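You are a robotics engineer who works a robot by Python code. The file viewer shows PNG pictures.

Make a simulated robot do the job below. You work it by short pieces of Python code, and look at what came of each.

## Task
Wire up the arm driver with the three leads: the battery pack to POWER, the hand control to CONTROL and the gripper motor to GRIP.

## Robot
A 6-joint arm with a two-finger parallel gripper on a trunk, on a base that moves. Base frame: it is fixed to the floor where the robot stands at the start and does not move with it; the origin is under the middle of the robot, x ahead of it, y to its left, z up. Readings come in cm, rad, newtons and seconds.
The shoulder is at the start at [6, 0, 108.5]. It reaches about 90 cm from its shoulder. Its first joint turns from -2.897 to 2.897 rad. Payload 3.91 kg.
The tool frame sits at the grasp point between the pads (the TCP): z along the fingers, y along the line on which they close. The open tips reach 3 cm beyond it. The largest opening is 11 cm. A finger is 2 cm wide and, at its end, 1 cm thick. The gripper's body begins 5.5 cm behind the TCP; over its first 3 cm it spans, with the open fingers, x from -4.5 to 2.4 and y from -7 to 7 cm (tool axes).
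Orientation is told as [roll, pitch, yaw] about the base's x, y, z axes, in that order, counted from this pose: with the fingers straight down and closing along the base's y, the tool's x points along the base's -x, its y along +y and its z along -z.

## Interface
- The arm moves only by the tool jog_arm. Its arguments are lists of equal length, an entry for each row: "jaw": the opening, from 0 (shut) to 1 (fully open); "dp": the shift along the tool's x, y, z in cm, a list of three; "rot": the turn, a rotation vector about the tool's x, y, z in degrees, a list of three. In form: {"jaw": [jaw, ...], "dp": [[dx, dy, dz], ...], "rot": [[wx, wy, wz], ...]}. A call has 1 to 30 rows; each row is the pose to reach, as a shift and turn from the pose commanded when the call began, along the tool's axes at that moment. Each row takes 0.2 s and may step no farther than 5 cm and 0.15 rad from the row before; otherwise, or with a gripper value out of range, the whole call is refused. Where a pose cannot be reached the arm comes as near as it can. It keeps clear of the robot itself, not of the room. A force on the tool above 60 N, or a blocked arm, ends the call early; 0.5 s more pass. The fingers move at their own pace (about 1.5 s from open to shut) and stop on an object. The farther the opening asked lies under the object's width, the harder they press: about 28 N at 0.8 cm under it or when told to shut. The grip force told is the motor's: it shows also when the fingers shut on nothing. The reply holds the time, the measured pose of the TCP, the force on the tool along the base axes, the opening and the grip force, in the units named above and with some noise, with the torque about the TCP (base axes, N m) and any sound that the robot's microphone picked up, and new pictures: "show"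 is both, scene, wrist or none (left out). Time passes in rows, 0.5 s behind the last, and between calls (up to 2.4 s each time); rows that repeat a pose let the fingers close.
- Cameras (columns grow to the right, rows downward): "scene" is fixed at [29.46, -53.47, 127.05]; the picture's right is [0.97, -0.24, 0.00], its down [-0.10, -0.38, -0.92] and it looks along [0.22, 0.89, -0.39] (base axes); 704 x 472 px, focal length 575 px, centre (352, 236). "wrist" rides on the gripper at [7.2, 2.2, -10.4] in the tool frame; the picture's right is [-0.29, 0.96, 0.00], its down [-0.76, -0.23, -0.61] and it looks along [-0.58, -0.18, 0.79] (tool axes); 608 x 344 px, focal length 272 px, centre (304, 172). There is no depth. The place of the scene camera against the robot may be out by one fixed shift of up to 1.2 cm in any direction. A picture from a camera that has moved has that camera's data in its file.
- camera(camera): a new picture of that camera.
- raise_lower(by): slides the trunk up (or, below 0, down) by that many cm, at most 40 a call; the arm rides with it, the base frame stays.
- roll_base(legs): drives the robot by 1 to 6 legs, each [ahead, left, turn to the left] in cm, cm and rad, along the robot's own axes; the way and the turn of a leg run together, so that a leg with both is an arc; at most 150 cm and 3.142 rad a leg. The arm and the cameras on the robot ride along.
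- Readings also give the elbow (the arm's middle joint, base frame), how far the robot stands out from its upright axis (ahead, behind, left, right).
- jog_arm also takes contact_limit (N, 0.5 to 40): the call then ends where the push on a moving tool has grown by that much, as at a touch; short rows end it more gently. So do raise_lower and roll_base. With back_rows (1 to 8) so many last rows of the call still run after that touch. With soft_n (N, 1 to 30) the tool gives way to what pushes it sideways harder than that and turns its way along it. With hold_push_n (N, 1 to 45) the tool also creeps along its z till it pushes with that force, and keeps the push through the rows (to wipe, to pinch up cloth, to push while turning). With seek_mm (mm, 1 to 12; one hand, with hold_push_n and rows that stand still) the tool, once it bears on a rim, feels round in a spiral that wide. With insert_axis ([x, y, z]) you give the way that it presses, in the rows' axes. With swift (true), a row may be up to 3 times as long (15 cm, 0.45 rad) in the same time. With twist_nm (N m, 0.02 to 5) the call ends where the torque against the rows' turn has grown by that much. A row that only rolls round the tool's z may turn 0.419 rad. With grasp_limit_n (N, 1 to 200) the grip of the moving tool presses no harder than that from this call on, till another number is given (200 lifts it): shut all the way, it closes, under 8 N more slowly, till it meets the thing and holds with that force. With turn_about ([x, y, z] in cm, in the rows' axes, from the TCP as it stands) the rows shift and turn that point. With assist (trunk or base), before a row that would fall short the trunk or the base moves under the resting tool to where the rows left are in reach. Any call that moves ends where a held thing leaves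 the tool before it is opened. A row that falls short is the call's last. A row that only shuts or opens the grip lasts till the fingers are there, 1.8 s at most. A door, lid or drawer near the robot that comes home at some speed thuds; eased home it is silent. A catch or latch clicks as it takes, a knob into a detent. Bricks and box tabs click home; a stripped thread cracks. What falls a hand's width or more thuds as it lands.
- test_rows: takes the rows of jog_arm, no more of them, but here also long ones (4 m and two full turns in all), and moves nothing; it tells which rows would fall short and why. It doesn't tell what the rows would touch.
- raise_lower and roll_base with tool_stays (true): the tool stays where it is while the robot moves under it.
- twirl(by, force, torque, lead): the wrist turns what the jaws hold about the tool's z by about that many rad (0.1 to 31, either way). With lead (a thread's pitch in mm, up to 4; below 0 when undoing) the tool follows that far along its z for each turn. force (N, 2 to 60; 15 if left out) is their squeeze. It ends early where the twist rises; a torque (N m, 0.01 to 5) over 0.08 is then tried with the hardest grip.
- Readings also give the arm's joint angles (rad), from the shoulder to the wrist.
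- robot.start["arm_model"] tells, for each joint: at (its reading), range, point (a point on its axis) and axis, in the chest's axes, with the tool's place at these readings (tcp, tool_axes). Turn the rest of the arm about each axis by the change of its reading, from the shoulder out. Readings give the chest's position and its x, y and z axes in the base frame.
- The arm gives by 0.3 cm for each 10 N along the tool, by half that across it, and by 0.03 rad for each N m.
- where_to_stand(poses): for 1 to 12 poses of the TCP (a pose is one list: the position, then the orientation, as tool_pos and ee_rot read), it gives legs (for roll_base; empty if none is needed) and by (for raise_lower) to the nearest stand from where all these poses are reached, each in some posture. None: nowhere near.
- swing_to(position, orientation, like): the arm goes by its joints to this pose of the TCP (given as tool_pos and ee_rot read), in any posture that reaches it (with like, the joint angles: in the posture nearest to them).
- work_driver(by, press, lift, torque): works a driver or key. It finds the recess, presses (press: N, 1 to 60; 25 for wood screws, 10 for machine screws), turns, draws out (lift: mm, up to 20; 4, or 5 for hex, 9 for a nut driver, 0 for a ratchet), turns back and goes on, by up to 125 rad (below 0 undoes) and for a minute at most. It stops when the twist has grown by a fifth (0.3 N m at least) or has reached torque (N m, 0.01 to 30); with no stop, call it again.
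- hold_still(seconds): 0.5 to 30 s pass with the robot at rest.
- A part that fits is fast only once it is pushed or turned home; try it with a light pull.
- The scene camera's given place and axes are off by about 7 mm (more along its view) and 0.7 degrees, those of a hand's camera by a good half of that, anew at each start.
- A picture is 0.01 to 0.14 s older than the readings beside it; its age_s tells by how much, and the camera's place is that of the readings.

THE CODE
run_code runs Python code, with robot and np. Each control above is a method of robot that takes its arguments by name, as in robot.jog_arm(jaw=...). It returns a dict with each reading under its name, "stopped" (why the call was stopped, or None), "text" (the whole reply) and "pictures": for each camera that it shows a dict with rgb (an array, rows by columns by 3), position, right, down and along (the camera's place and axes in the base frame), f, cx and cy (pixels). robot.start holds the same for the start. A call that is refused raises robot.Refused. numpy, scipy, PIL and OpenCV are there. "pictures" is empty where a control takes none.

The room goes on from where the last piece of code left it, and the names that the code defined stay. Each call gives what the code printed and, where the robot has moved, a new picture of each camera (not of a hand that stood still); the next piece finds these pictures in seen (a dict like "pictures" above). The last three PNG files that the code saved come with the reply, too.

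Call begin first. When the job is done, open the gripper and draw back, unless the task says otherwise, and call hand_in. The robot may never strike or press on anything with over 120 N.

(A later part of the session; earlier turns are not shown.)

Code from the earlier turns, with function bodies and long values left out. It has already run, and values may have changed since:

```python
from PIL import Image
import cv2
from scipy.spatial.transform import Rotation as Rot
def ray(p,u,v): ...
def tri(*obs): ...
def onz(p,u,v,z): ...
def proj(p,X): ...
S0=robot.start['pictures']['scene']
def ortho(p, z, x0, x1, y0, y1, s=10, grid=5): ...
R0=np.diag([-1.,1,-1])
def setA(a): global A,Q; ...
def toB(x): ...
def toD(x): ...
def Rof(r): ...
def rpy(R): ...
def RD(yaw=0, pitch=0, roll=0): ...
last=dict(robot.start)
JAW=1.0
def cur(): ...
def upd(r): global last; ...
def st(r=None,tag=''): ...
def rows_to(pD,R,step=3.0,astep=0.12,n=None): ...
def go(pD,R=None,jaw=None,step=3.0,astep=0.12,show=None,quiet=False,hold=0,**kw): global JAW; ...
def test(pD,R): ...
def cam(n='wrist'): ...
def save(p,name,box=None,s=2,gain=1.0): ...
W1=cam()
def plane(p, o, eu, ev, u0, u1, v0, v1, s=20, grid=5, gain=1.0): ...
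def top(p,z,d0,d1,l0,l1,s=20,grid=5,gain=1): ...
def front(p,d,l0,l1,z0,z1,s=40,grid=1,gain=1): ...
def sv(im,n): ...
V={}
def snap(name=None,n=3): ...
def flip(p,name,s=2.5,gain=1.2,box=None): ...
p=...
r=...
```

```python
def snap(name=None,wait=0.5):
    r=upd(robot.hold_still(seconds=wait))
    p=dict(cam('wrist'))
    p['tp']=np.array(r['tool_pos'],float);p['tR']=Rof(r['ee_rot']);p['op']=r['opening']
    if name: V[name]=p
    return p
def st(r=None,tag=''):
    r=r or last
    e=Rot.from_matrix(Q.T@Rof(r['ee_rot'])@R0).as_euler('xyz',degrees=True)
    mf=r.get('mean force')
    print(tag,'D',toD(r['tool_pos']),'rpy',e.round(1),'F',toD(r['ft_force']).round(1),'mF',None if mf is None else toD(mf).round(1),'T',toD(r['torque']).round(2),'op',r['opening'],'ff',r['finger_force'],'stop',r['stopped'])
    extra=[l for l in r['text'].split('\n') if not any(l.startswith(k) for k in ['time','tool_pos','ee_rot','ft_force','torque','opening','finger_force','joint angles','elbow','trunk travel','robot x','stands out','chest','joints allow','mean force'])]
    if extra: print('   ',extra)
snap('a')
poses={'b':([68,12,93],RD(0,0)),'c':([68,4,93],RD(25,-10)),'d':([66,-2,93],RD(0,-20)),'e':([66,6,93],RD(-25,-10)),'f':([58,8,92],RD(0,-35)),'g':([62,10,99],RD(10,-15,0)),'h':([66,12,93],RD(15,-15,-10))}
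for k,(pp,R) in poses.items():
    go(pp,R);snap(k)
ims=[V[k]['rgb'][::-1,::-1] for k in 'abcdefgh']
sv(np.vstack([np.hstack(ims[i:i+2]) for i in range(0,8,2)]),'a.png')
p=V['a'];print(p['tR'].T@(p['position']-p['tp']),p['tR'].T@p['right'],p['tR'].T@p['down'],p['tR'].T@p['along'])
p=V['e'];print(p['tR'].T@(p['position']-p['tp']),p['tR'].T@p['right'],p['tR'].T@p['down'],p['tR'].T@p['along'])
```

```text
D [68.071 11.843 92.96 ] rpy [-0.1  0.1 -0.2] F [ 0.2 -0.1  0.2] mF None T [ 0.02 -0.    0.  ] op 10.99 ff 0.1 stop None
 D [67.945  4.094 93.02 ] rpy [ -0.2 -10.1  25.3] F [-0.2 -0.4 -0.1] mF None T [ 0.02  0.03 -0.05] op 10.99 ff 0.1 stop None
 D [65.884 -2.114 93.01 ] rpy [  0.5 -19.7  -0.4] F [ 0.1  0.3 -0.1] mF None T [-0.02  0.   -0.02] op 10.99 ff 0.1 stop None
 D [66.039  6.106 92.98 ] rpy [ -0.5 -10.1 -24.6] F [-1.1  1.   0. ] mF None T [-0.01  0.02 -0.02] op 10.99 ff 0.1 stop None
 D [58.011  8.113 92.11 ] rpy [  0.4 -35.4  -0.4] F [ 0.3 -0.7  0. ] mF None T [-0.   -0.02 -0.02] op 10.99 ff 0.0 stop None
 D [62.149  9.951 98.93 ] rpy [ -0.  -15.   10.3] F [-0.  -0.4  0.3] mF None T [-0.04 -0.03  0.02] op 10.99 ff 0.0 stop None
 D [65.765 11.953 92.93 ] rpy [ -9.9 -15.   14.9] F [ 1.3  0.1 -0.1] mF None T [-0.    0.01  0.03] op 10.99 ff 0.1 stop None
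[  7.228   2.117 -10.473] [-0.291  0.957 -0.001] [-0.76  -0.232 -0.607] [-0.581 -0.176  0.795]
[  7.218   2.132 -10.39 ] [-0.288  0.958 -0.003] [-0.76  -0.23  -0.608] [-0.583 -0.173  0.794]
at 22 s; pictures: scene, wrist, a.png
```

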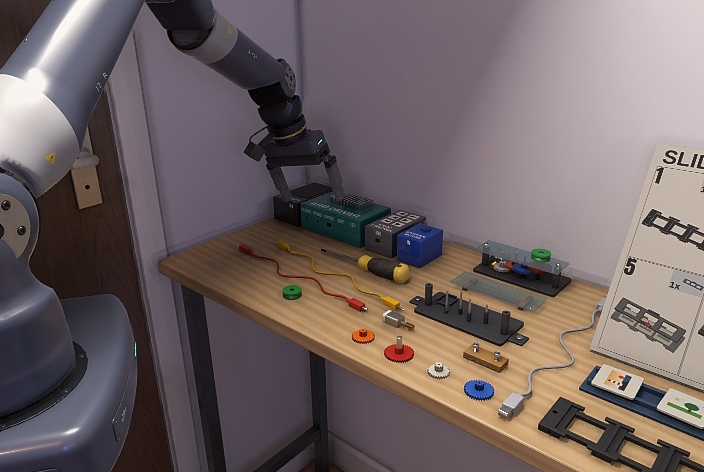

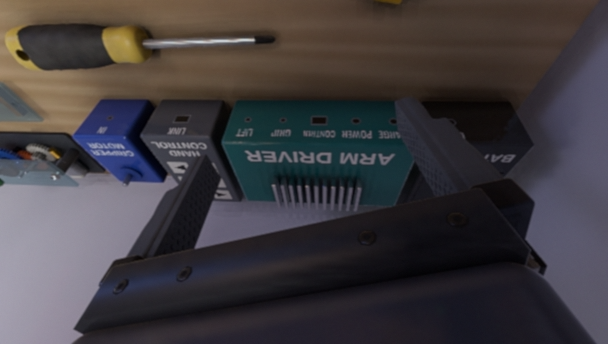

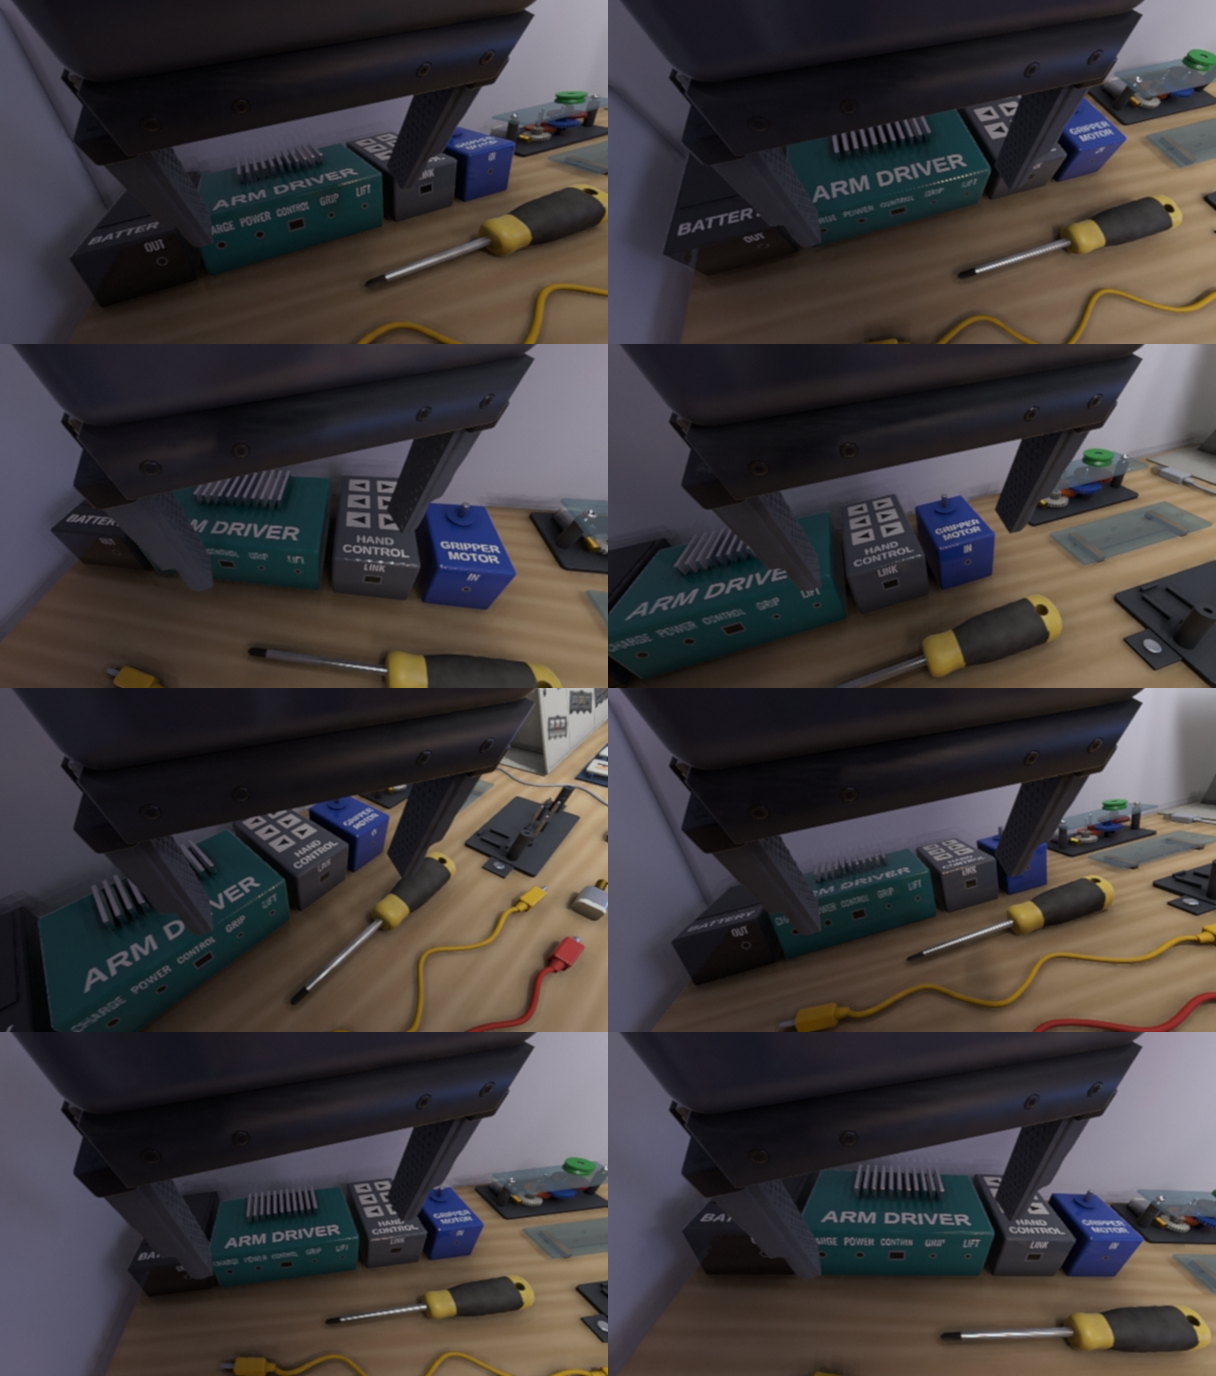

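```python
sv(np.vstack([front(V[k],71.3,-11,29,80.5,87,s=30,gain=1.5) for k in 'abcdefgh']),'a.png')
sv(np.vstack([top(V[k],86.2,70,80,-11,29,s=20,grid=1,gain=1.5) for k in 'abcdefgh']),'b.png')
```

```text
at 22 s; pictures: a.png, b.png
```

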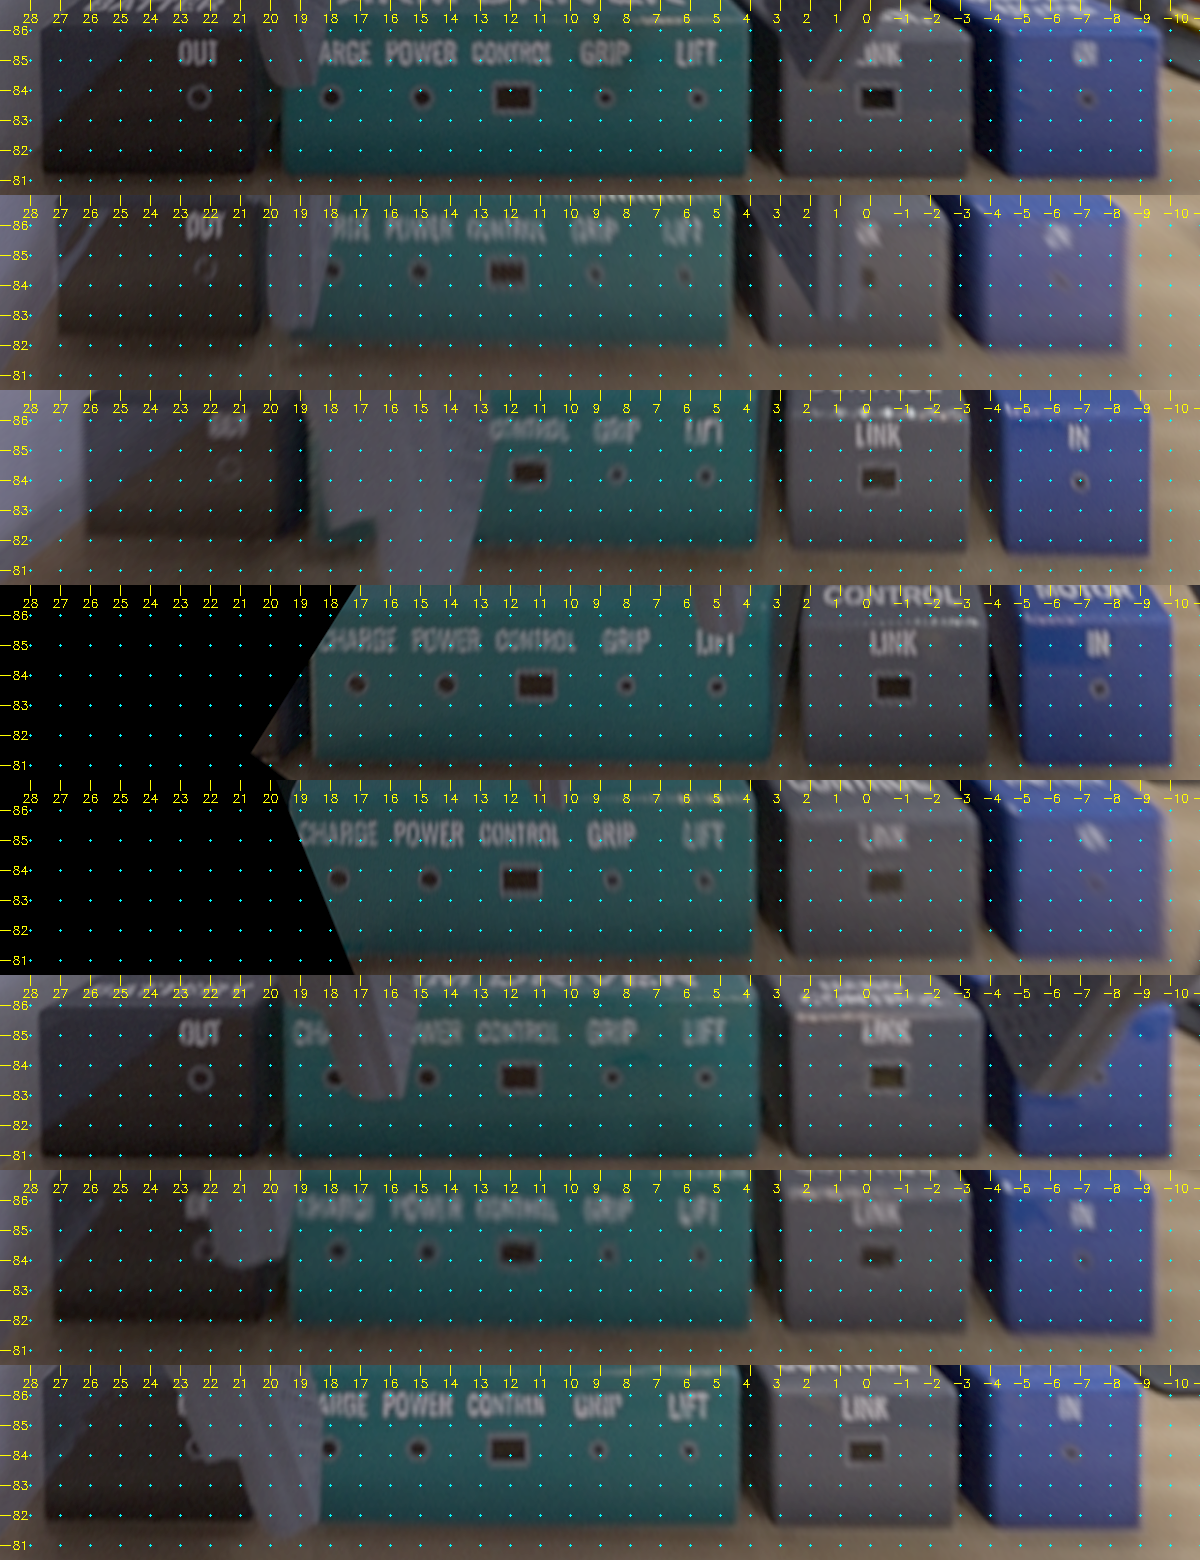

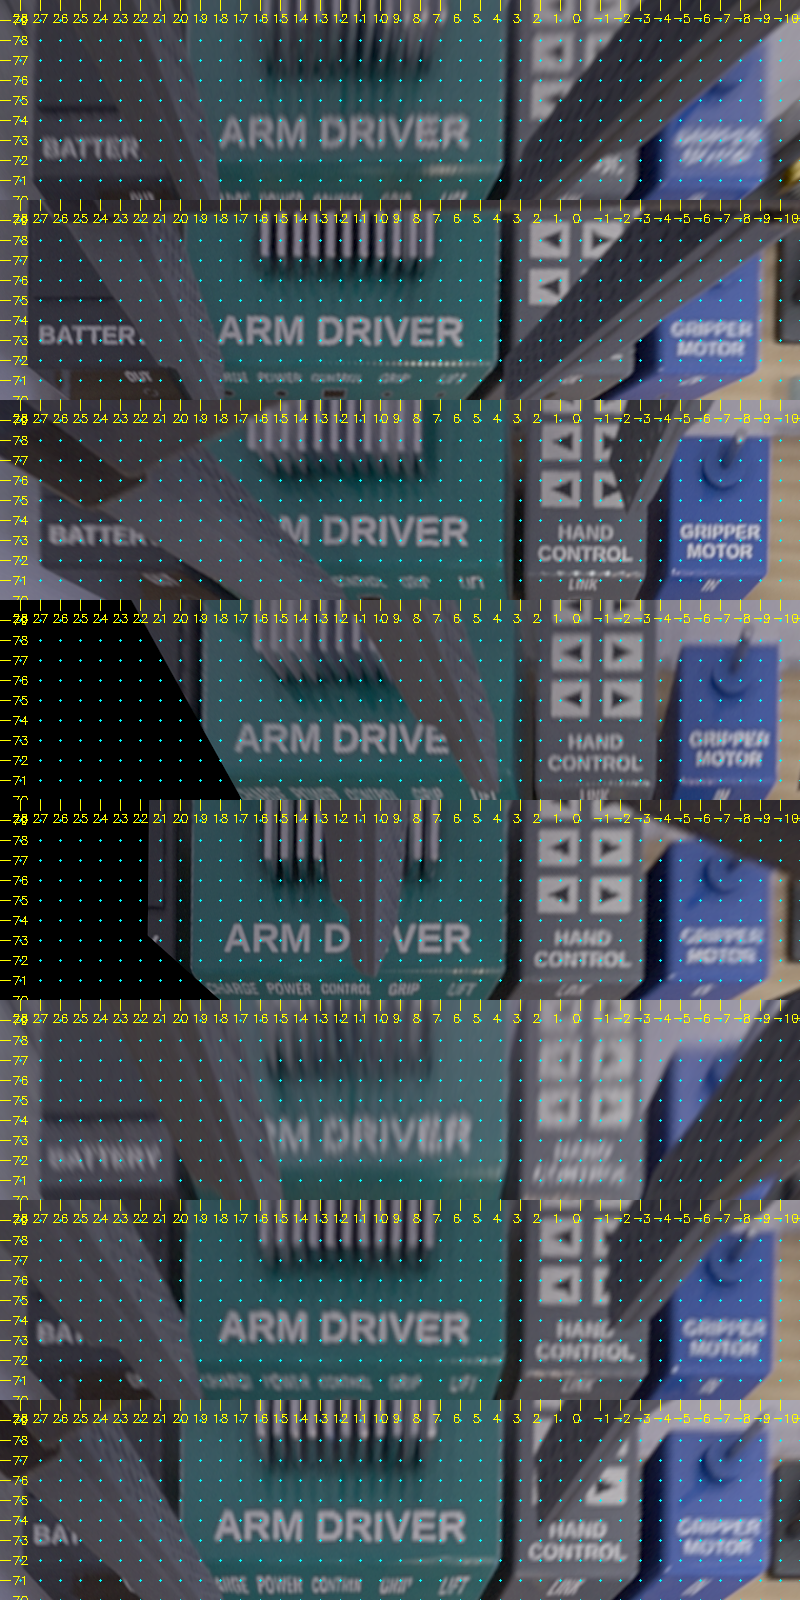

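```python
from scipy.optimize import least_squares
picks={'a':dict(OUT=(199,97),CHARGE=(331,97),POWER=(422,97),CONTROL=(514,98),GRIP=(605,98),LIFT=(697,99),LINK=(878,99),IN=(1087,99)),
'b':dict(OUT=(205,267),POWER=(419,271),CONTROL=(507,272),GRIP=(595,273),LIFT=(684,275),IN=(1060,280)),
'c':dict(OUT=(229,468),CONTROL=(529,472),GRIP=(617,474),LIFT=(706,476),LINK=(879,479),IN=(1080,482)),
'd':dict(CHARGE=(357,684),POWER=(446,685),CONTROL=(536,686),GRIP=(626,686),LIFT=(716,687),LINK=(894,688),IN=(1099,689)),
'e':dict(CHARGE=(338,879),POWER=(429,879),CONTROL=(520,880),GRIP=(612,880),LIFT=(704,881),LINK=(885,882),IN=(1095,884)),
'f':dict(OUT=(200,1077),POWER=(427,1077),CONTROL=(519,1077),GRIP=(612,1077),LIFT=(705,1077),LINK=(887,1077)),
'g':dict(CHARGE=(338,1250),POWER=(427,1251),CONTROL=(517,1252),GRIP=(608,1254),LIFT=(700,1255),LINK=(877,1257),IN=(1083,1260)),
'h':dict(CHARGE=(329,1448),POWER=(418,1449),CONTROL=(508,1450),GRIP=(599,1450),LIFT=(689,1451),LINK=(866,1452),IN=(1071,1453))}
OBS=[];X0={}
for i,k in enumerate('abcdefgh'):
    for n,(c,r) in picks[k].items():
        X=toB([71.3,29-(c+.5)/30,87-(r+.5-195*i)/30]);OBS.append((k,n,proj(V[k],X)));X0.setdefault(n,X)
CAL=np.zeros(8)
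def camR(p):
    M=np.stack([p['right'],p['down'],p['along']],1);u,s,vt=np.linalg.svd(M);return u@vt
def projc(p,X,cal=None,dv=None):
    cal=CAL if cal is None else cal
    M=camR(p);t=cal[:3];w=cal[3:6]
    if dv is not None: t=t+dv[:3];w=w+dv[3:]
    c=((np.asarray(X,float)-p['position'])@M-t)@Rot.from_rotvec(w).as_matrix()
    z=np.maximum(c[...,2],0.1);x=c[...,0]/z;y=c[...,1]/z
    k=1+cal[7]*np.minimum(x*x+y*y,3)
    return np.stack([p['cx']+p['f']*(1+cal[6])*x*k,p['cy']+p['f']*(1+cal[6])*y*k],-1)
def BA(OBS,X0,sv_=(0.04,0.0015),sf=0.01,sk=0.03,spx=0.4):
    ks=sorted({o[0] for o in OBS});ns=sorted({o[1] for o in OBS})
    by={k:([ns.index(o[1]) for o in OBS if o[0]==k],np.array([o[2] for o in OBS if o[0]==k])) for k in ks}
    def f(x):
        cal=x[:8];dv=x[8:8+6*len(ks)].reshape(-1,6);X=x[8+6*len(ks):].reshape(-1,3)
        r=[((projc(V[k],X[by[k][0]],cal,dv[i])-by[k][1])/spx).ravel() for i,k in enumerate(ks)]
        r+=[cal[:3]/0.35,cal[3:6]/0.007,[cal[6]/sf,cal[7]/sk],(dv[:,:3]/sv_[0]).ravel(),(dv[:,3:]/sv_[1]).ravel()]
        return np.concatenate(r)
    x0=np.concatenate([CAL,np.zeros(6*len(ks)),np.concatenate([X0[n] for n in ns])])
    s=least_squares(f,x0,loss='soft_l1',f_scale=1.5,x_scale='jac')
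    C=np.linalg.pinv(s.jac.T@s.jac);sd=np.sqrt(np.diag(C))
    res=s.fun[:2*len(OBS)]*spx
    print('rms px',res.std(),'cal',s.x[:8].round(4).tolist(),'sd',sd[:8].round(4).tolist())
    X=s.x[8+6*len(ks):].reshape(-1,3);SD=sd[8+6*len(ks):].reshape(-1,3)
    return s.x[:8],dict(zip(ns,X)),dict(zip(ks,s.x[8:8+6*len(ks)].reshape(-1,6))),dict(zip(ns,SD))
cal,X,DV,SD=BA(OBS,X0)
for n in X: print(n,toD(X[n]),SD[n])
for k in DV: print(k,DV[k].round(4).tolist())
```

```text
rms px 0.11444041363394386 cal [0.2074, -0.2507, -0.3023, 0.0123, 0.0015, 0.0125, -0.0079, -0.0015] sd [0.1159, 0.1373, 0.1848, 0.0042, 0.003, 0.004, 0.0063, 0.0036]
CHARGE [71.731 18.699 82.89 ] [0.095 0.109 0.139]
CONTROL [71.625 12.302 82.826] [0.084 0.09  0.124]
GRIP [71.56   9.099 82.817] [0.084 0.088 0.123]
IN [71.172 -7.361 82.793] [0.122 0.108 0.144]
LIFT [71.493  5.904 82.788] [0.086 0.089 0.124]
LINK [71.356 -0.303 82.777] [0.095 0.095 0.13 ]
OUT [71.859 23.408 82.873] [0.103 0.12  0.133]
POWER [71.678 15.503 82.862] [0.087 0.095 0.128]
a [0.0185, -0.02, -0.0248, 0.0007, 0.0004, -0.0003]
b [-0.0419, 0.0165, -0.0287, -0.0005, -0.0015, -0.0004]
c [-0.0005, 0.0261, 0.0038, -0.0009, -0.0, 0.0001]
d [0.0132, 0.0142, -0.0101, -0.0002, 0.0006, 0.0008]
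e [-0.017, 0.0049, 0.0267, -0.0, -0.0007, 0.0005]
f [0.0116, -0.0162, 0.0175, 0.0004, 0.0001, 0.0]
g [0.0153, 0.0065, -0.0078, -0.0002, 0.0008, -0.0005]
h [-0.0031, -0.0401, 0.0189, 0.0011, 0.0002, 0.0002]
at 22 s; pictures: none, as the robot has not moved
```

```python
CAL=cal.copy()
poses={'i':([62,14,92],RD(45,0)),'j':([60,16,90],RD(85,0)),'k':([66,4,93],RD(75,-10)),'l':([62,4,96],RD(0,0)),'m':([64,0,94],RD(-50,0)),'n':([57,-12,92],RD(-88,0))}
for k,(pp,R) in poses.items():
    go(pp,R);snap(k)
ims=[V[k]['rgb'][::-1,::-1] for k in 'ijklmn']
sv(np.vstack([np.hstack(ims[i:i+2]) for i in range(0,6,2)]),'a.png')
```

```text
D [62.091 14.121 92.06 ] rpy [ 0.3 -0.1 45.2] F [-0.3 -0.1  0.3] mF None T [-0.01 -0.01  0.03] op 10.99 ff 0.1 stop None
 D [59.88  16.032 90.05 ] rpy [-0.2 -0.2 85.1] F [0.5 0.7 0.5] mF None T [ 0.02 -0.02  0.01] op 10.99 ff 0.0 stop None
 D [65.942  3.853 92.92 ] rpy [ 0.1 -9.8 74.7] F [ 1.3  0.2 -0.8] mF None T [0.07 0.03 0.  ] op 10.99 ff 0.1 stop None
 D [62.065  4.016 96.09 ] rpy [0.1 0.1 0.1] F [-0.7  0.   0.6] mF None T [-0.03 -0.02  0.01] op 10.99 ff 0.1 stop None
 D [64.207 -0.057 94.06 ] rpy [ -0.2   0.1 -50.3] F [ 0.9 -0.1 -0.2] mF None T [ 0.01 -0.01 -0.01] op 10.99 ff 0.1 stop None
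 D [ 56.789 -11.963  91.78 ] rpy [  0.4   0.1 -88.2] F [-0.9  0.3  0.3] mF None T [0.03 0.02 0.01] op 10.99 ff 0.0 stop None
at 36 s; pictures: scene, wrist, a.png
```

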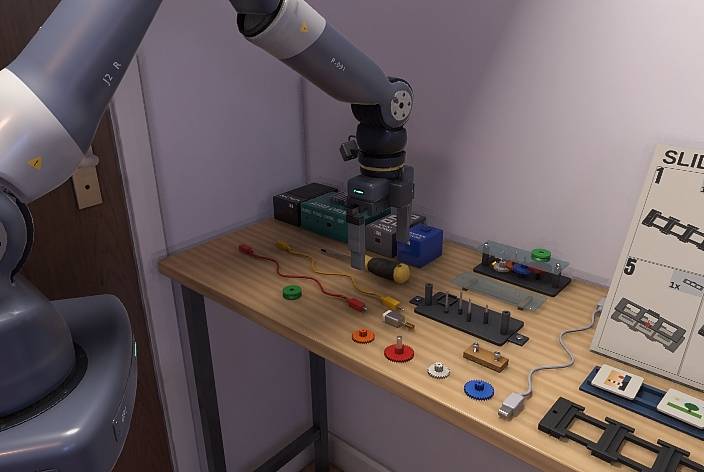

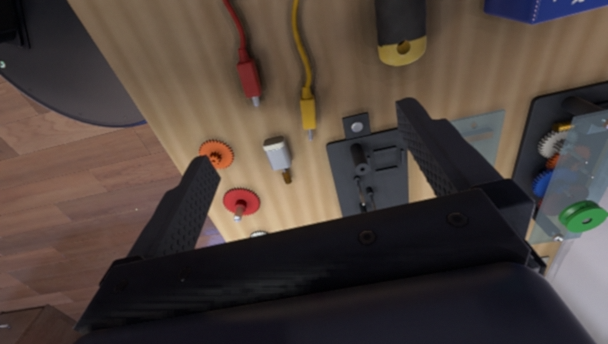

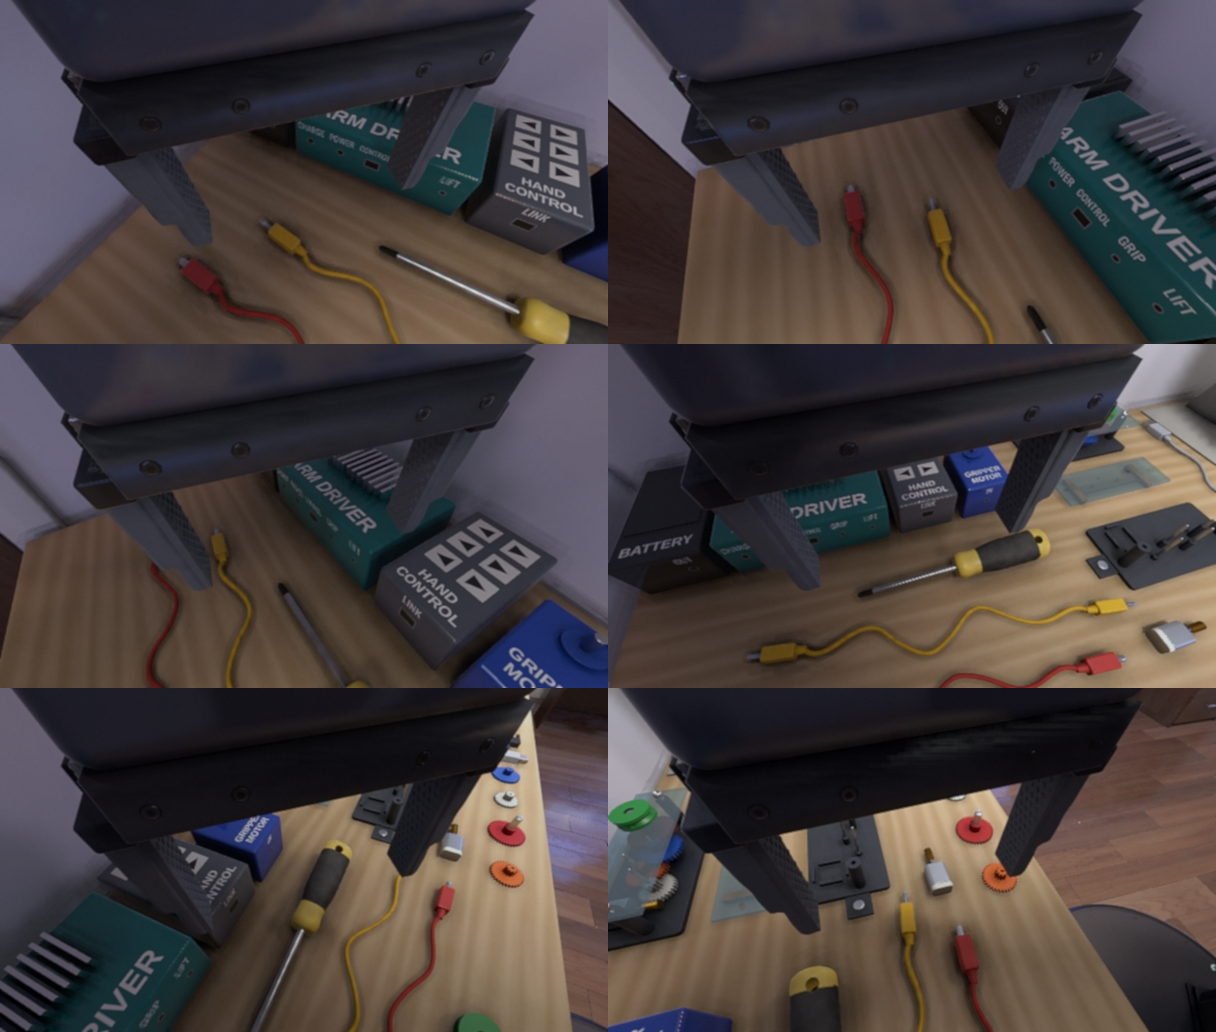

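```python
def cp(p,cal=None,dv=None):
    cal=CAL if cal is None else cal
    M=camR(p);t=cal[:3].copy();w=cal[3:6].copy()
    if dv is not None: t+=dv[:3];w+=dv[3:]
    q=dict(p);q['position']=p['position']+M@t;M2=M@Rot.from_rotvec(w).as_matrix()
    q['right'],q['down'],q['along']=M2.T;q['f']=p['f']*(1+cal[6]);return q
MASK=np.zeros((344,608),'u1')
cv2.fillPoly(MASK,[np.array([(0,344),(70,335),(98,268),(122,255),(160,190),(196,150),(212,152),(224,176),(200,243),(432,193),(394,128),(392,97),(416,93),(434,117),(452,118),(503,177),(520,178),(538,200),(535,240),(552,265),(600,344)])],1)
def patch(p,X,eu,ev,hu,hv,s=20):
    us=np.arange(-int(hu*s),int(hu*s)+1)/s;vs=np.arange(-int(hv*s),int(hv*s)+1)/s
    Vv,U=np.meshgrid(vs,us,indexing='ij')
    P=X+U[...,None]*eu+Vv[...,None]*ev
    d=P-p['position'];a=d@p['along']
    if a.min()<1: return None,False,0
    u=p['cx']+p['f']*(d@p['right'])/a;v=p['cy']+p['f']*(d@p['down'])/a
    g=cv2.cvtColor(p['rgb'],cv2.COLOR_RGB2GRAY).astype('f4')
    im=cv2.remap(g,(u-.5).astype('f4'),(v-.5).astype('f4'),cv2.INTER_CUBIC,borderMode=cv2.BORDER_REPLICATE)
    ok=u.min()>2 and v.min()>2 and u.max()<605 and v.max()<341 and not MASK[v.astype(int),u.astype(int)].any()
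    J=np.array([[u[0,-1]-u[0,0],v[0,-1]-v[0,0]],[u[-1,0]-u[0,0],v[-1,0]-v[0,0]]])/np.array([[2*hu],[2*hv]])
    n=np.cross(eu,ev)
    return im,ok,np.linalg.svd(J)[1][1]*(1 if (p['position']-X)@n>0 else 0)
def match(T,I):
    r=cv2.matchTemplate(I,T,cv2.TM_CCOEFF_NORMED);_,m,_,(x,y)=cv2.minMaxLoc(r)
    if x in(0,r.shape[1]-1) or y in(0,r.shape[0]-1): return 0,0,0
    dx=0.5*(r[y,x-1]-r[y,x+1])/(r[y,x-1]-2*r[y,x]+r[y,x+1]);dy=0.5*(r[y-1,x]-r[y+1,x])/(r[y-1,x]-2*r[y,x]+r[y+1,x])
    return m,x+dx-(r.shape[1]-1)/2,y+dy-(r.shape[0]-1)/2
sv(top(cp(V['l']),80.15,45,85,-30,32,s=20,gain=1.3),'a.png')
sv(np.vstack([top(cp(V[k]),85.3,70,82,-11,30,s=25,grid=1,gain=1.5) for k in 'bcik']),'b.png')
```

```text
at 36 s; pictures: a.png, b.png
```

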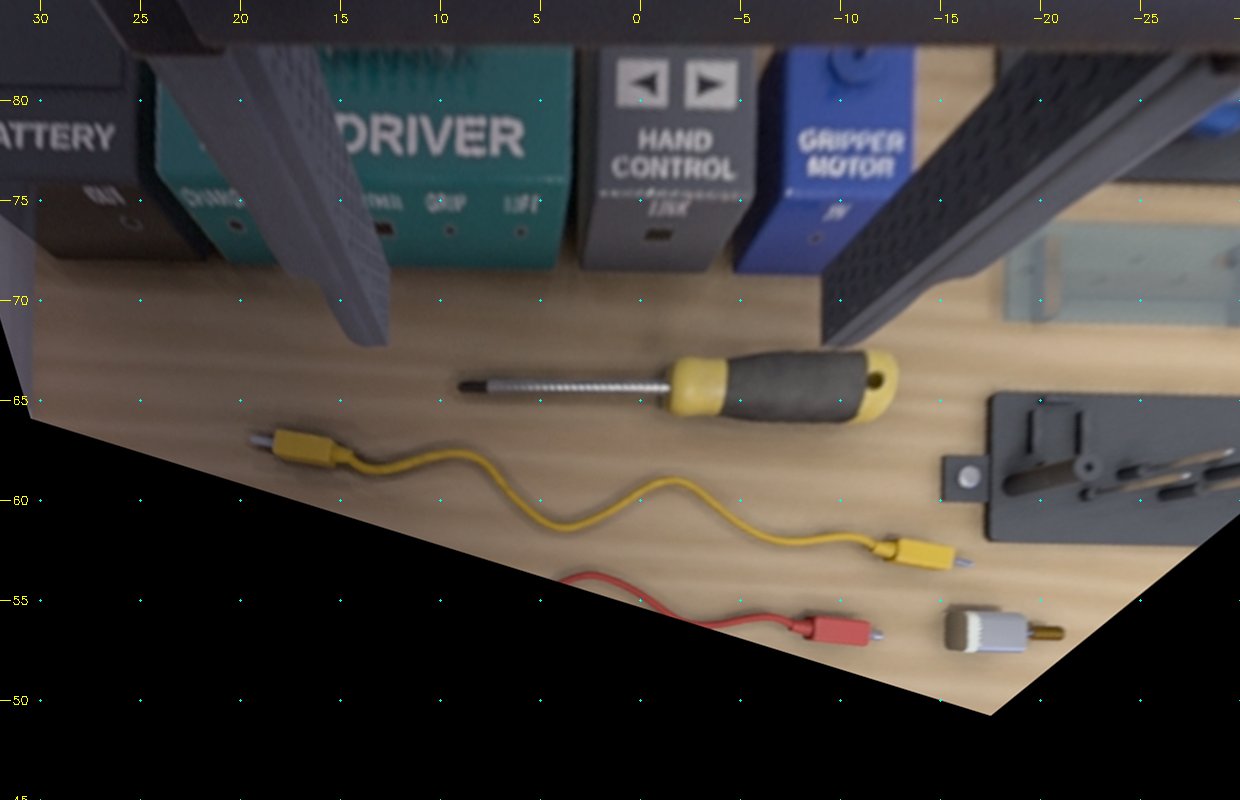

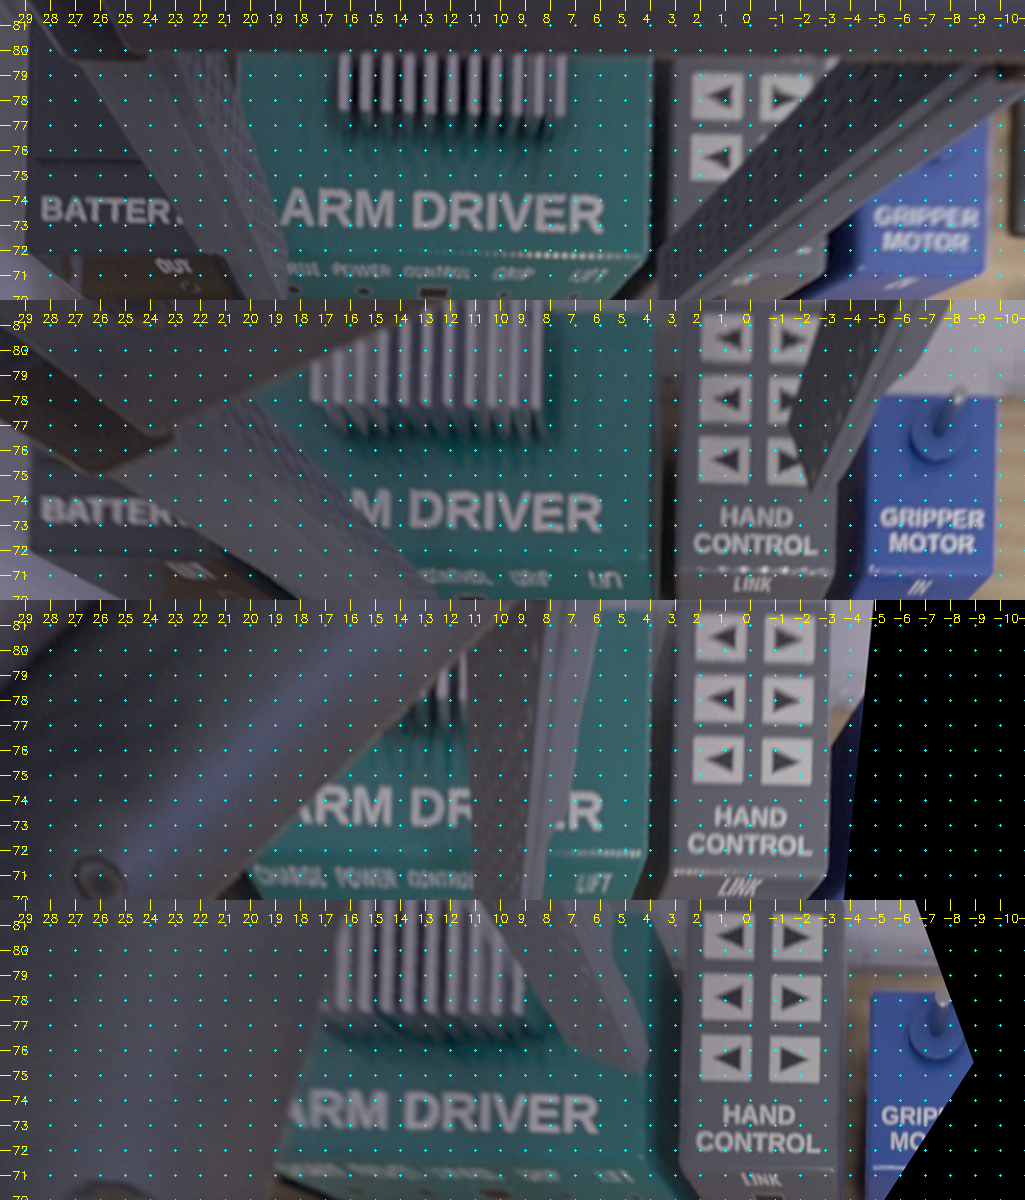

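```python
eD=Rot.from_euler('z',0.60).as_matrix()[:,0];eL=Rot.from_euler('z',0.60).as_matrix()[:,1];eZ=np.array([0,0,1.])
FE={}
for n in X:
    FE[n]=[X[n].copy(),-eL,eZ,0.9 if n in('CONTROL','LINK') else 0.6,0.6]
    FE[n+'_t']=[X[n]+[0,0,1.55],-eL,eZ,1.1,0.65]
for n,(d,l,z,hu,hv) in dict(t1=(73.7,17.3,85.5,1.2,1.1),t2=(73.6,15.0,85.5,1.2,1.1),t3=(73.55,12.3,85.5,1.2,1.1),t4=(73.5,9.5,85.5,1.2,1.1),t5=(73.45,7,85.5,1.2,1.1),h1=(72.8,0.8,85.1,1.2,1.1),h2=(72.8,-1.5,85.1,1.2,1.1),k1=(75.65,1.1,85.3,.8,.8),k2=(75.6,-1.7,85.3,.8,.8),k3=(78.1,1.1,85.3,.8,.8),k4=(78.1,-1.7,85.3,.8,.8),g1=(72.8,-7.2,85.1,1.8,1.1),b1=(73.6,26.8,85.3,1.4,.8),b2=(73.6,24.6,85.3,1.2,.8),sc=(61.1,-16.3,80.5,1.0,1.0),sdt=(65.7,8.4,80.4,1.0,0.7),y1=(61.0,-1.7,80.3,1.6,1.0),y2=(58.7,3.7,80.3,1.6,1.0),y3=(62.3,9.0,80.3,1.6,1.0),r1=(56.2,2.4,80.3,1.6,1.0)).items():
    FE[n]=[toB([d,l,z]),-eL,eD,hu,hv]
def automatch(FE,keys,marg=0.6,thr=0.85,DV={}):
    O=[]
    for n,(Xf,eu,ev,hu,hv) in FE.items():
        c={k:cp(V[k],dv=DV.get(k)) for k in keys}
        P={k:patch(c[k],Xf,eu,ev,hu,hv) for k in keys}
        vis=[k for k in keys if P[k][1] and P[k][2]>3.5]
        if len(vis)<3: continue
        ref=max(vis,key=lambda k:P[k][2]);T=P[ref][0]
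        o=[]
        for k in vis:
            I=patch(c[k],Xf,eu,ev,hu+marg+1e-6,hv+marg+1e-6)[0]
            if I is None: continue
            m,dx,dy=match(T,I)
            if m>thr: o.append((k,n,proj(c[k],Xf+eu*dx/20+ev*dy/20)))
        if len(o)>=3: O+=o
    return O
keys=list('abcdefghijklmn')
DV={}
for it in range(2):
    O=automatch(FE,keys,marg=0.6 if it==0 else 0.3,DV=DV)
    print(len(O),{k:sum(o[0]==k for o in O) for k in keys})
    cal,XX,DV,SD=BA(O,{n:FE[n][0] for n in FE},sf=0.003,sk=0.002,spx=0.3)
    CAL=cal.copy()
    for n in XX: FE[n][0]=XX[n]
for n in XX: print(n,toD(XX[n]),SD[n])
for k in DV: print(k,DV[k].round(4).tolist())
```

```text
205 {'a': 19, 'b': 15, 'c': 16, 'd': 22, 'e': 20, 'f': 12, 'g': 21, 'h': 19, 'i': 16, 'j': 13, 'k': 14, 'l': 12, 'm': 5, 'n': 1}
rms px 0.08142985260726443 cal [0.1635, -0.3965, -0.4352, 0.0112, 0.0014, 0.0099, -0.0011, -0.0004] sd [0.0378, 0.0687, 0.0872, 0.0015, 0.0017, 0.0018, 0.0021, 0.0011]
210 {'a': 19, 'b': 15, 'c': 20, 'd': 22, 'e': 20, 'f': 12, 'g': 20, 'h': 19, 'i': 16, 'j': 13, 'k': 14, 'l': 14, 'm': 5, 'n': 1}
rms px 0.0801999781482185 cal [0.1614, -0.3938, -0.4345, 0.0113, 0.0016, 0.0099, -0.0012, -0.0004] sd [0.0375, 0.0684, 0.0863, 0.0015, 0.0017, 0.0018, 0.002, 0.0011]
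CHARGE [71.651 18.714 82.795] [0.05  0.084 0.103]
CONTROL [71.548 12.305 82.647] [0.041 0.046 0.084]
CONTROL_t [71.581 12.243 84.392] [0.041 0.046 0.083]
GRIP [71.487  9.055 82.893] [0.042 0.042 0.085]
GRIP_t [71.526  9.043 84.384] [0.04  0.041 0.083]
IN_t [71.228 -7.384 84.197] [0.064 0.045 0.091]
LIFT [71.434  5.875 82.848] [0.044 0.039 0.086]
LIFT_t [71.467  5.856 84.368] [0.052 0.04  0.09 ]
LINK [71.32  -0.301 82.689] [0.045 0.037 0.085]
LINK_t [71.347 -0.295 84.211] [0.044 0.037 0.084]
OUT [71.753 23.418 82.669] [0.055 0.083 0.089]
OUT_t [71.781 23.42  84.198] [0.053 0.075 0.087]
POWER [71.602 15.503 82.685] [0.044 0.053 0.087]
POWER_t [71.632 15.515 84.219] [0.044 0.053 0.086]
b1 [73.513 26.764 85.154] [0.06  0.095 0.092]
g1 [72.792 -7.245 85.063] [0.079 0.046 0.097]
h1 [72.875  0.76  84.886] [0.047 0.041 0.086]
h2 [72.871 -1.568 84.887] [0.049 0.041 0.085]
k1 [75.914  1.123 84.921] [0.056 0.048 0.087]
k2 [75.859 -1.73  84.912] [0.059 0.048 0.088]
k3 [78.422  1.146 84.915] [0.061 0.052 0.087]
k4 [78.414 -1.722 84.909] [0.067 0.054 0.09 ]
sc [ 61.069 -16.482  80.252] [0.068 0.068 0.105]
sdt [65.768  8.397 80.322] [0.032 0.031 0.082]
t1 [73.457 17.183 85.535] [0.05  0.063 0.087]
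t2 [73.381 14.907 85.523] [0.046 0.054 0.084]
t3 [73.494 12.244 85.513] [0.044 0.05  0.084]
t4 [73.461  9.451 85.507] [0.045 0.046 0.084]
t5 [73.295  7.153 85.498] [0.043 0.042 0.084]
y1 [60.988 -1.885 80.007] [0.048 0.035 0.091]
y3 [62.211  8.816 80.089] [0.03  0.03  0.092]
a [0.013, -0.04, -0.0214, 0.0008, -0.0001, -0.0002]
b [-0.065, 0.0371, -0.0296, -0.0006, -0.0009, -0.0005]
c [-0.0002, 0.0312, -0.0153, -0.001, 0.0008, -0.0006]
d [0.033, 0.0221, -0.0282, -0.0007, -0.0001, 0.0009]
e [-0.0146, 0.0248, 0.0957, -0.0, -0.001, 0.0002]
f [0.002, -0.0123, 0.0255, 0.0009, 0.0006, 0.0006]
g [0.0302, 0.0013, -0.0319, -0.0001, 0.0009, -0.0006]
h [0.0048, -0.0729, 0.0581, 0.0015, 0.0005, -0.0]
i [-0.0194, -0.0229, 0.0002, 0.0007, -0.0008, 0.0003]
j [0.0058, 0.0223, 0.0386, -0.0007, 0.0005, -0.0]
k [0.0169, -0.0085, -0.0017, -0.0002, 0.0002, 0.0]
l [-0.0457, 0.0147, -0.0113, -0.0005, -0.0019, 0.0006]
m [0.0123, -0.0167, -0.0247, 0.0003, 0.0006, -0.0004]
n [0.0058, -0.0059, -0.0022, 0.0002, 0.0002, -0.0]
at 36 s; pictures: none, as the robot has not moved
```

```python
setA(0.602)
eD,eL=Q[:,0].copy(),Q[:,1].copy()
go([50,12,92],RD(0,0),jaw=0.2)
go([50,12,85],RD(0,0))
go([50,12,84],RD(0,0))
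r=go([50,12,82],RD(0,0),step=0.1,contact_limit=2.5)
r=upd(robot.hold_still(seconds=1));st(r)
```

```text
D [50.059 11.953 92.03 ] rpy [-0.6 -0.1  0.2] F [-0.5  0.6 -0.7] mF None T [ 0.   -0.01  0.01] op 2.18 ff 0.1 stop None
 D [50.012 12.167 84.89 ] rpy [ 0.3 -0.2  0.1] F [-0.3 -0.8 -0.9] mF None T [0.01 0.02 0.  ] op 2.18 ff 0.1 stop None
 D [49.903 11.867 84.15 ] rpy [ 0.3 -0.1  0.1] F [-0.6 -0.5 -0.9] mF None T [-0.01 -0.01 -0.01] op 2.18 ff 0.1 stop None
 D [50.081 12.108 83.   ] rpy [ 0.3 -0.1  0.1] F [ 0.6  0.  -0.9] mF None T [ 0.03 -0.01  0.01] op 2.18 ff 0.0 stop stopped in row 13: the force on the tool changed by as much as was asked; the commanded pose now lies on the row's line, as far along as the tool got
    ["stopped in row 13: the force on the tool changed by as much as was asked; the commanded pose now lies on the row's line, as far along as the tool got"]
 D [50.062 12.133 82.98 ] rpy [ 0.2 -0.2  0.1] F [ 1.6 -0.2  2.6] mF [ 0.9 -0.3  0.8] T [-0.05 -0.02  0.07] op 2.19 ff 0.5 stop None
at 45 s; pictures: scene, wrist
```

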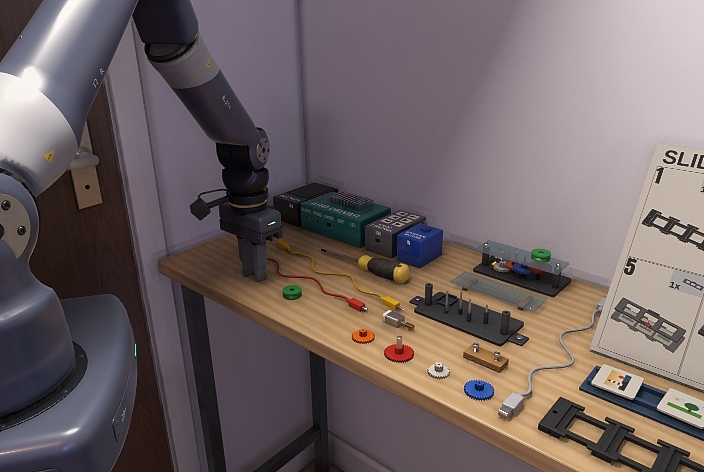

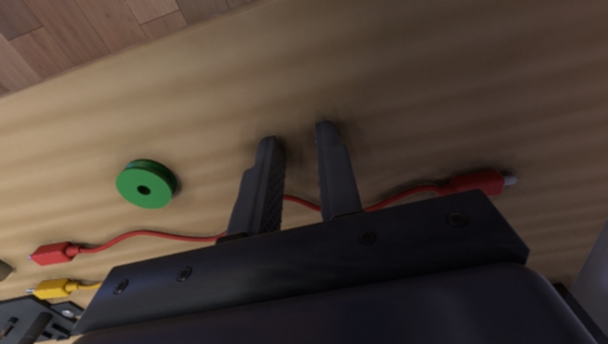

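```python
def rel(dD=(0,0,0),rotD=(0,0,0),n=None,jaw=None,hold=0,quiet=False,step=3.0,**kw):
    # shift (desk axes, cm) and turn (desk axes, deg) from the commanded pose
    global JAW
    if jaw is not None: JAW=jaw
    _,Rc=cur();dp=Rc.T@toB(dD);rv=Rc.T@toB(rotD)
    n=n or int(max(1,np.ceil(np.linalg.norm(dp)/step),np.ceil(np.linalg.norm(rv)/7)))
    fr=[(i+1)/n for i in range(n)]+[1]*hold
    r=upd(robot.jog_arm(jaw=[JAW]*len(fr),dp=[(dp*f).tolist() for f in fr],rot=[(rv*f).tolist() for f in fr],**kw))
    if not quiet: st(r)
    return r
rel((0,0,3))
st(upd(robot.hold_still(seconds=0.5)))
st(upd(robot.hold_still(seconds=1)))
for i in range(4): rel((0,0.05,0),hold=1)
for i in range(4): rel((0,-0.05,0),hold=1)
for i in range(3): rel((0,0,0.05),hold=1)
for i in range(3): rel((0,0,-0.05),hold=1)
for i in range(3): rel((0.3,0,0),hold=1)
```

```text
D [50.098 11.975 86.08 ] rpy [-0.1  0.2  0. ] F [ 0.6 -0.7  0.6] mF None T [-0.02 -0.02  0.  ] op 2.18 ff 0.1 stop None
 D [50.098 11.975 86.06 ] rpy [-0.1  0.3  0. ] F [0.3 0.3 0.8] mF [ 0.3 -0.1 -0.1] T [ 0.02 -0.03  0.01] op 2.18 ff 0.1 stop None
 D [50.098 11.975 86.06 ] rpy [-0.1  0.3  0. ] F [ 0.2 -0.6 -0.4] mF [-0.  -0.3 -0.2] T [ 0.04 -0.05 -0.02] op 2.18 ff 0.1 stop None
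 D [49.974 11.988 85.96 ] rpy [-0.1  0.3  0. ] F [0.1 1.  0.2] mF None T [-0.01 -0.01  0.05] op 2.18 ff 0.0 stop None
 D [49.974 11.988 85.96 ] rpy [-0.1  0.3  0. ] F [ 0.9  0.8 -0.3] mF None T [ 0.01 -0.01 -0.02] op 2.18 ff 0.0 stop None
 D [50.241 12.059 85.98 ] rpy [-0.1  0.3  0. ] F [ 0.6  0.1 -0.3] mF None T [0.   0.   0.04] op 2.18 ff 0.1 stop None
 D [50.144 12.235 86.01 ] rpy [-0.1  0.3  0. ] F [-0.5 -0.6  0.4] mF None T [-0.01 -0.01  0.03] op 2.18 ff 0.0 stop None
 D [50.093 12.161 86.06 ] rpy [-0.1  0.3  0. ] F [-0.4  0.4 -0.9] mF None T [ 0.   -0.01  0.01] op 2.18 ff 0.1 stop None
 D [50.065 12.192 85.99 ] rpy [-0.1  0.3  0. ] F [-0.2  0.3 -0.6] mF None T [ 0.01 -0.03  0.02] op 2.18 ff 0.0 stop None
 D [50.147 12.099 86.04 ] rpy [-0.1  0.3  0. ] F [-0.4 -0.2  0.1] mF None T [0.03 0.02 0.01] op 2.18 ff 0.2 stop None
 D [50.153 12.107 86.04 ] rpy [-0.1  0.3  0. ] F [-0.2  0.   0.3] mF None T [-0.02 -0.02 -0.01] op 2.18 ff 0.0 stop None
 D [50.153 12.107 86.04 ] rpy [-0.1  0.3  0. ] F [ 0.  -0.5 -0.6] mF None T [-0.01 -0.    0.01] op 2.18 ff 0.1 stop None
 D [50.155 12.093 86.06 ] rpy [-0.1  0.3  0. ] F [-0.4  0.   0.9] mF None T [0.01 0.   0.02] op 2.18 ff 0.0 stop None
 D [50.091 12.053 86.29 ] rpy [-0.1  0.3  0. ] F [ 0.1  0.1 -0.5] mF None T [-0.03  0.01  0.  ] op 2.18 ff 0.2 stop None
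 D [50.087 11.994 86.12 ] rpy [-0.1  0.3  0. ] F [ 0.4 -0.7  0.7] mF None T [0.03 0.02 0.01] op 2.18 ff 0.0 stop None
 D [50.181 11.954 86.06 ] rpy [-0.1  0.3  0. ] F [0.5 0.2 0.2] mF None T [-0.01  0.04  0.01] op 2.18 ff 0.0 stop None
 D [50.011 12.095 85.98 ] rpy [-0.1  0.3  0. ] F [ 0.3 -0.3 -0.3] mF None T [0.03 0.01 0.02] op 2.18 ff 0.0 stop None
 D [50.33  12.047 85.99 ] rpy [-0.1  0.3  0. ] F [-0.1 -0.3  0.6] mF None T [ 0.01  0.02 -0.03] op 2.18 ff 0.1 stop None
 D [50.69  12.005 85.96 ] rpy [-0.1  0.3  0. ] F [ 0.  -0.9  0.7] mF None T [0. 0. 0.] op 2.18 ff 0.1 stop None
 D [51.063 12.125 86.08 ] rpy [-0.1  0.3  0. ] F [ 0.1  0.4 -0.7] mF None T [-0.01  0.02 -0.02] op 2.18 ff 0.1 stop None
at 56 s; pictures: scene, wrist
```

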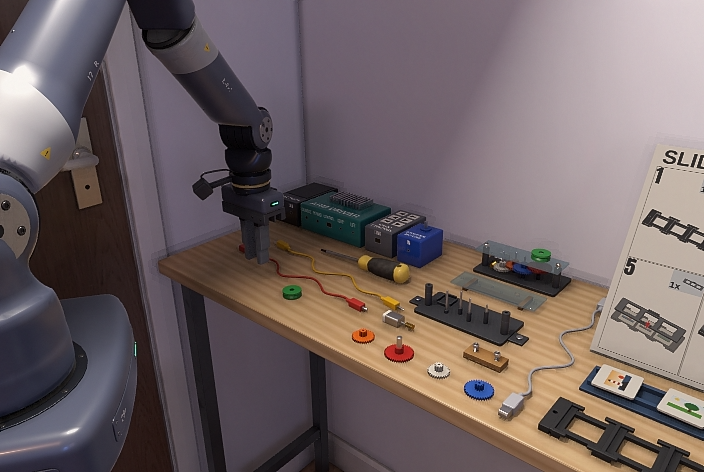

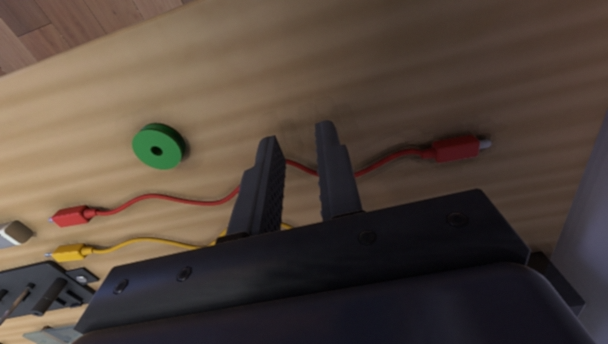

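```python
def C(k): return cp(V[k],dv=DV.get(k))
for n in ['OUT','POWER','CONTROL','GRIP','LINK']: print(n,toD(XX[n]))
def avgfront(d,l0,l1,z0,z1,keys,s=60):
    acc=0;w=0
    for k in keys:
        c=C(k);im=front(c,d,l0,l1,z0,z1,s,grid=0).astype(float)
        m=dict(c);m['rgb']=np.repeat((255*(1-MASK))[...,None],3,2).astype('u1')
        mm=(front(m,d,l0,l1,z0,z1,s,grid=0)[...,:1]>250)*1.0
        ww=patch(c,toB([d,(l0+l1)/2,(z0+z1)/2]),-eL,eZ,.5,.5)[2]**4
        acc=acc+im*mm*ww;w=w+mm*ww
    return (acc/(w+1e-9)).astype('u1')
def gridon(im,u0,v0,s,grid,su=-1,sv_=-1):
    im=np.ascontiguousarray(im)
    H,W=im.shape[:2]
    for i in range(int(W/s/grid)+1):
        c=int(round(i*grid*s));cv2.putText(im,'%g'%round(u0+su*i*grid,2),(c-8,12),0,0.35,(255,255,0),1)
        for j in range(int(H/s/grid)+1): cv2.circle(im,(c,int(round(j*grid*s))),1,(0,255,255),-1)
    for j in range(int(H/s/grid)+1): cv2.putText(im,'%g'%round(v0+sv_*j*grid,2),(2,int(j*grid*s)+4),0,0.35,(255,255,0),1)
    return im
g=lambda a,k=1.6:(255*(a/255.)**(1/k)).astype('u1')
F1=avgfront(71.32,8,30,79,86,keys);F2=avgfront(71.32,-11,11,79,86,keys)
sv(np.vstack([gridon(g(F1),30,86,60,1),gridon(g(F2),11,86,60,1)]),'a.png')
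sv(np.vstack([np.hstack([top(C(k),80.55,54,66,12,28,s=40,grid=1,gain=1.5) for k in 'ij']),np.hstack([top(C(k),80.55,50,62,-18,-2,s=40,grid=1,gain=1.5) for k in 'mn'])]),'b.png')
```

```text
OUT [71.32  24.706 82.669]
POWER [71.312 16.789 82.685]
CONTROL [71.314 13.59  82.647]
GRIP [71.312 10.34  82.893]
LINK [71.313  0.983 82.689]
at 56 s; pictures: a.png, b.png
```

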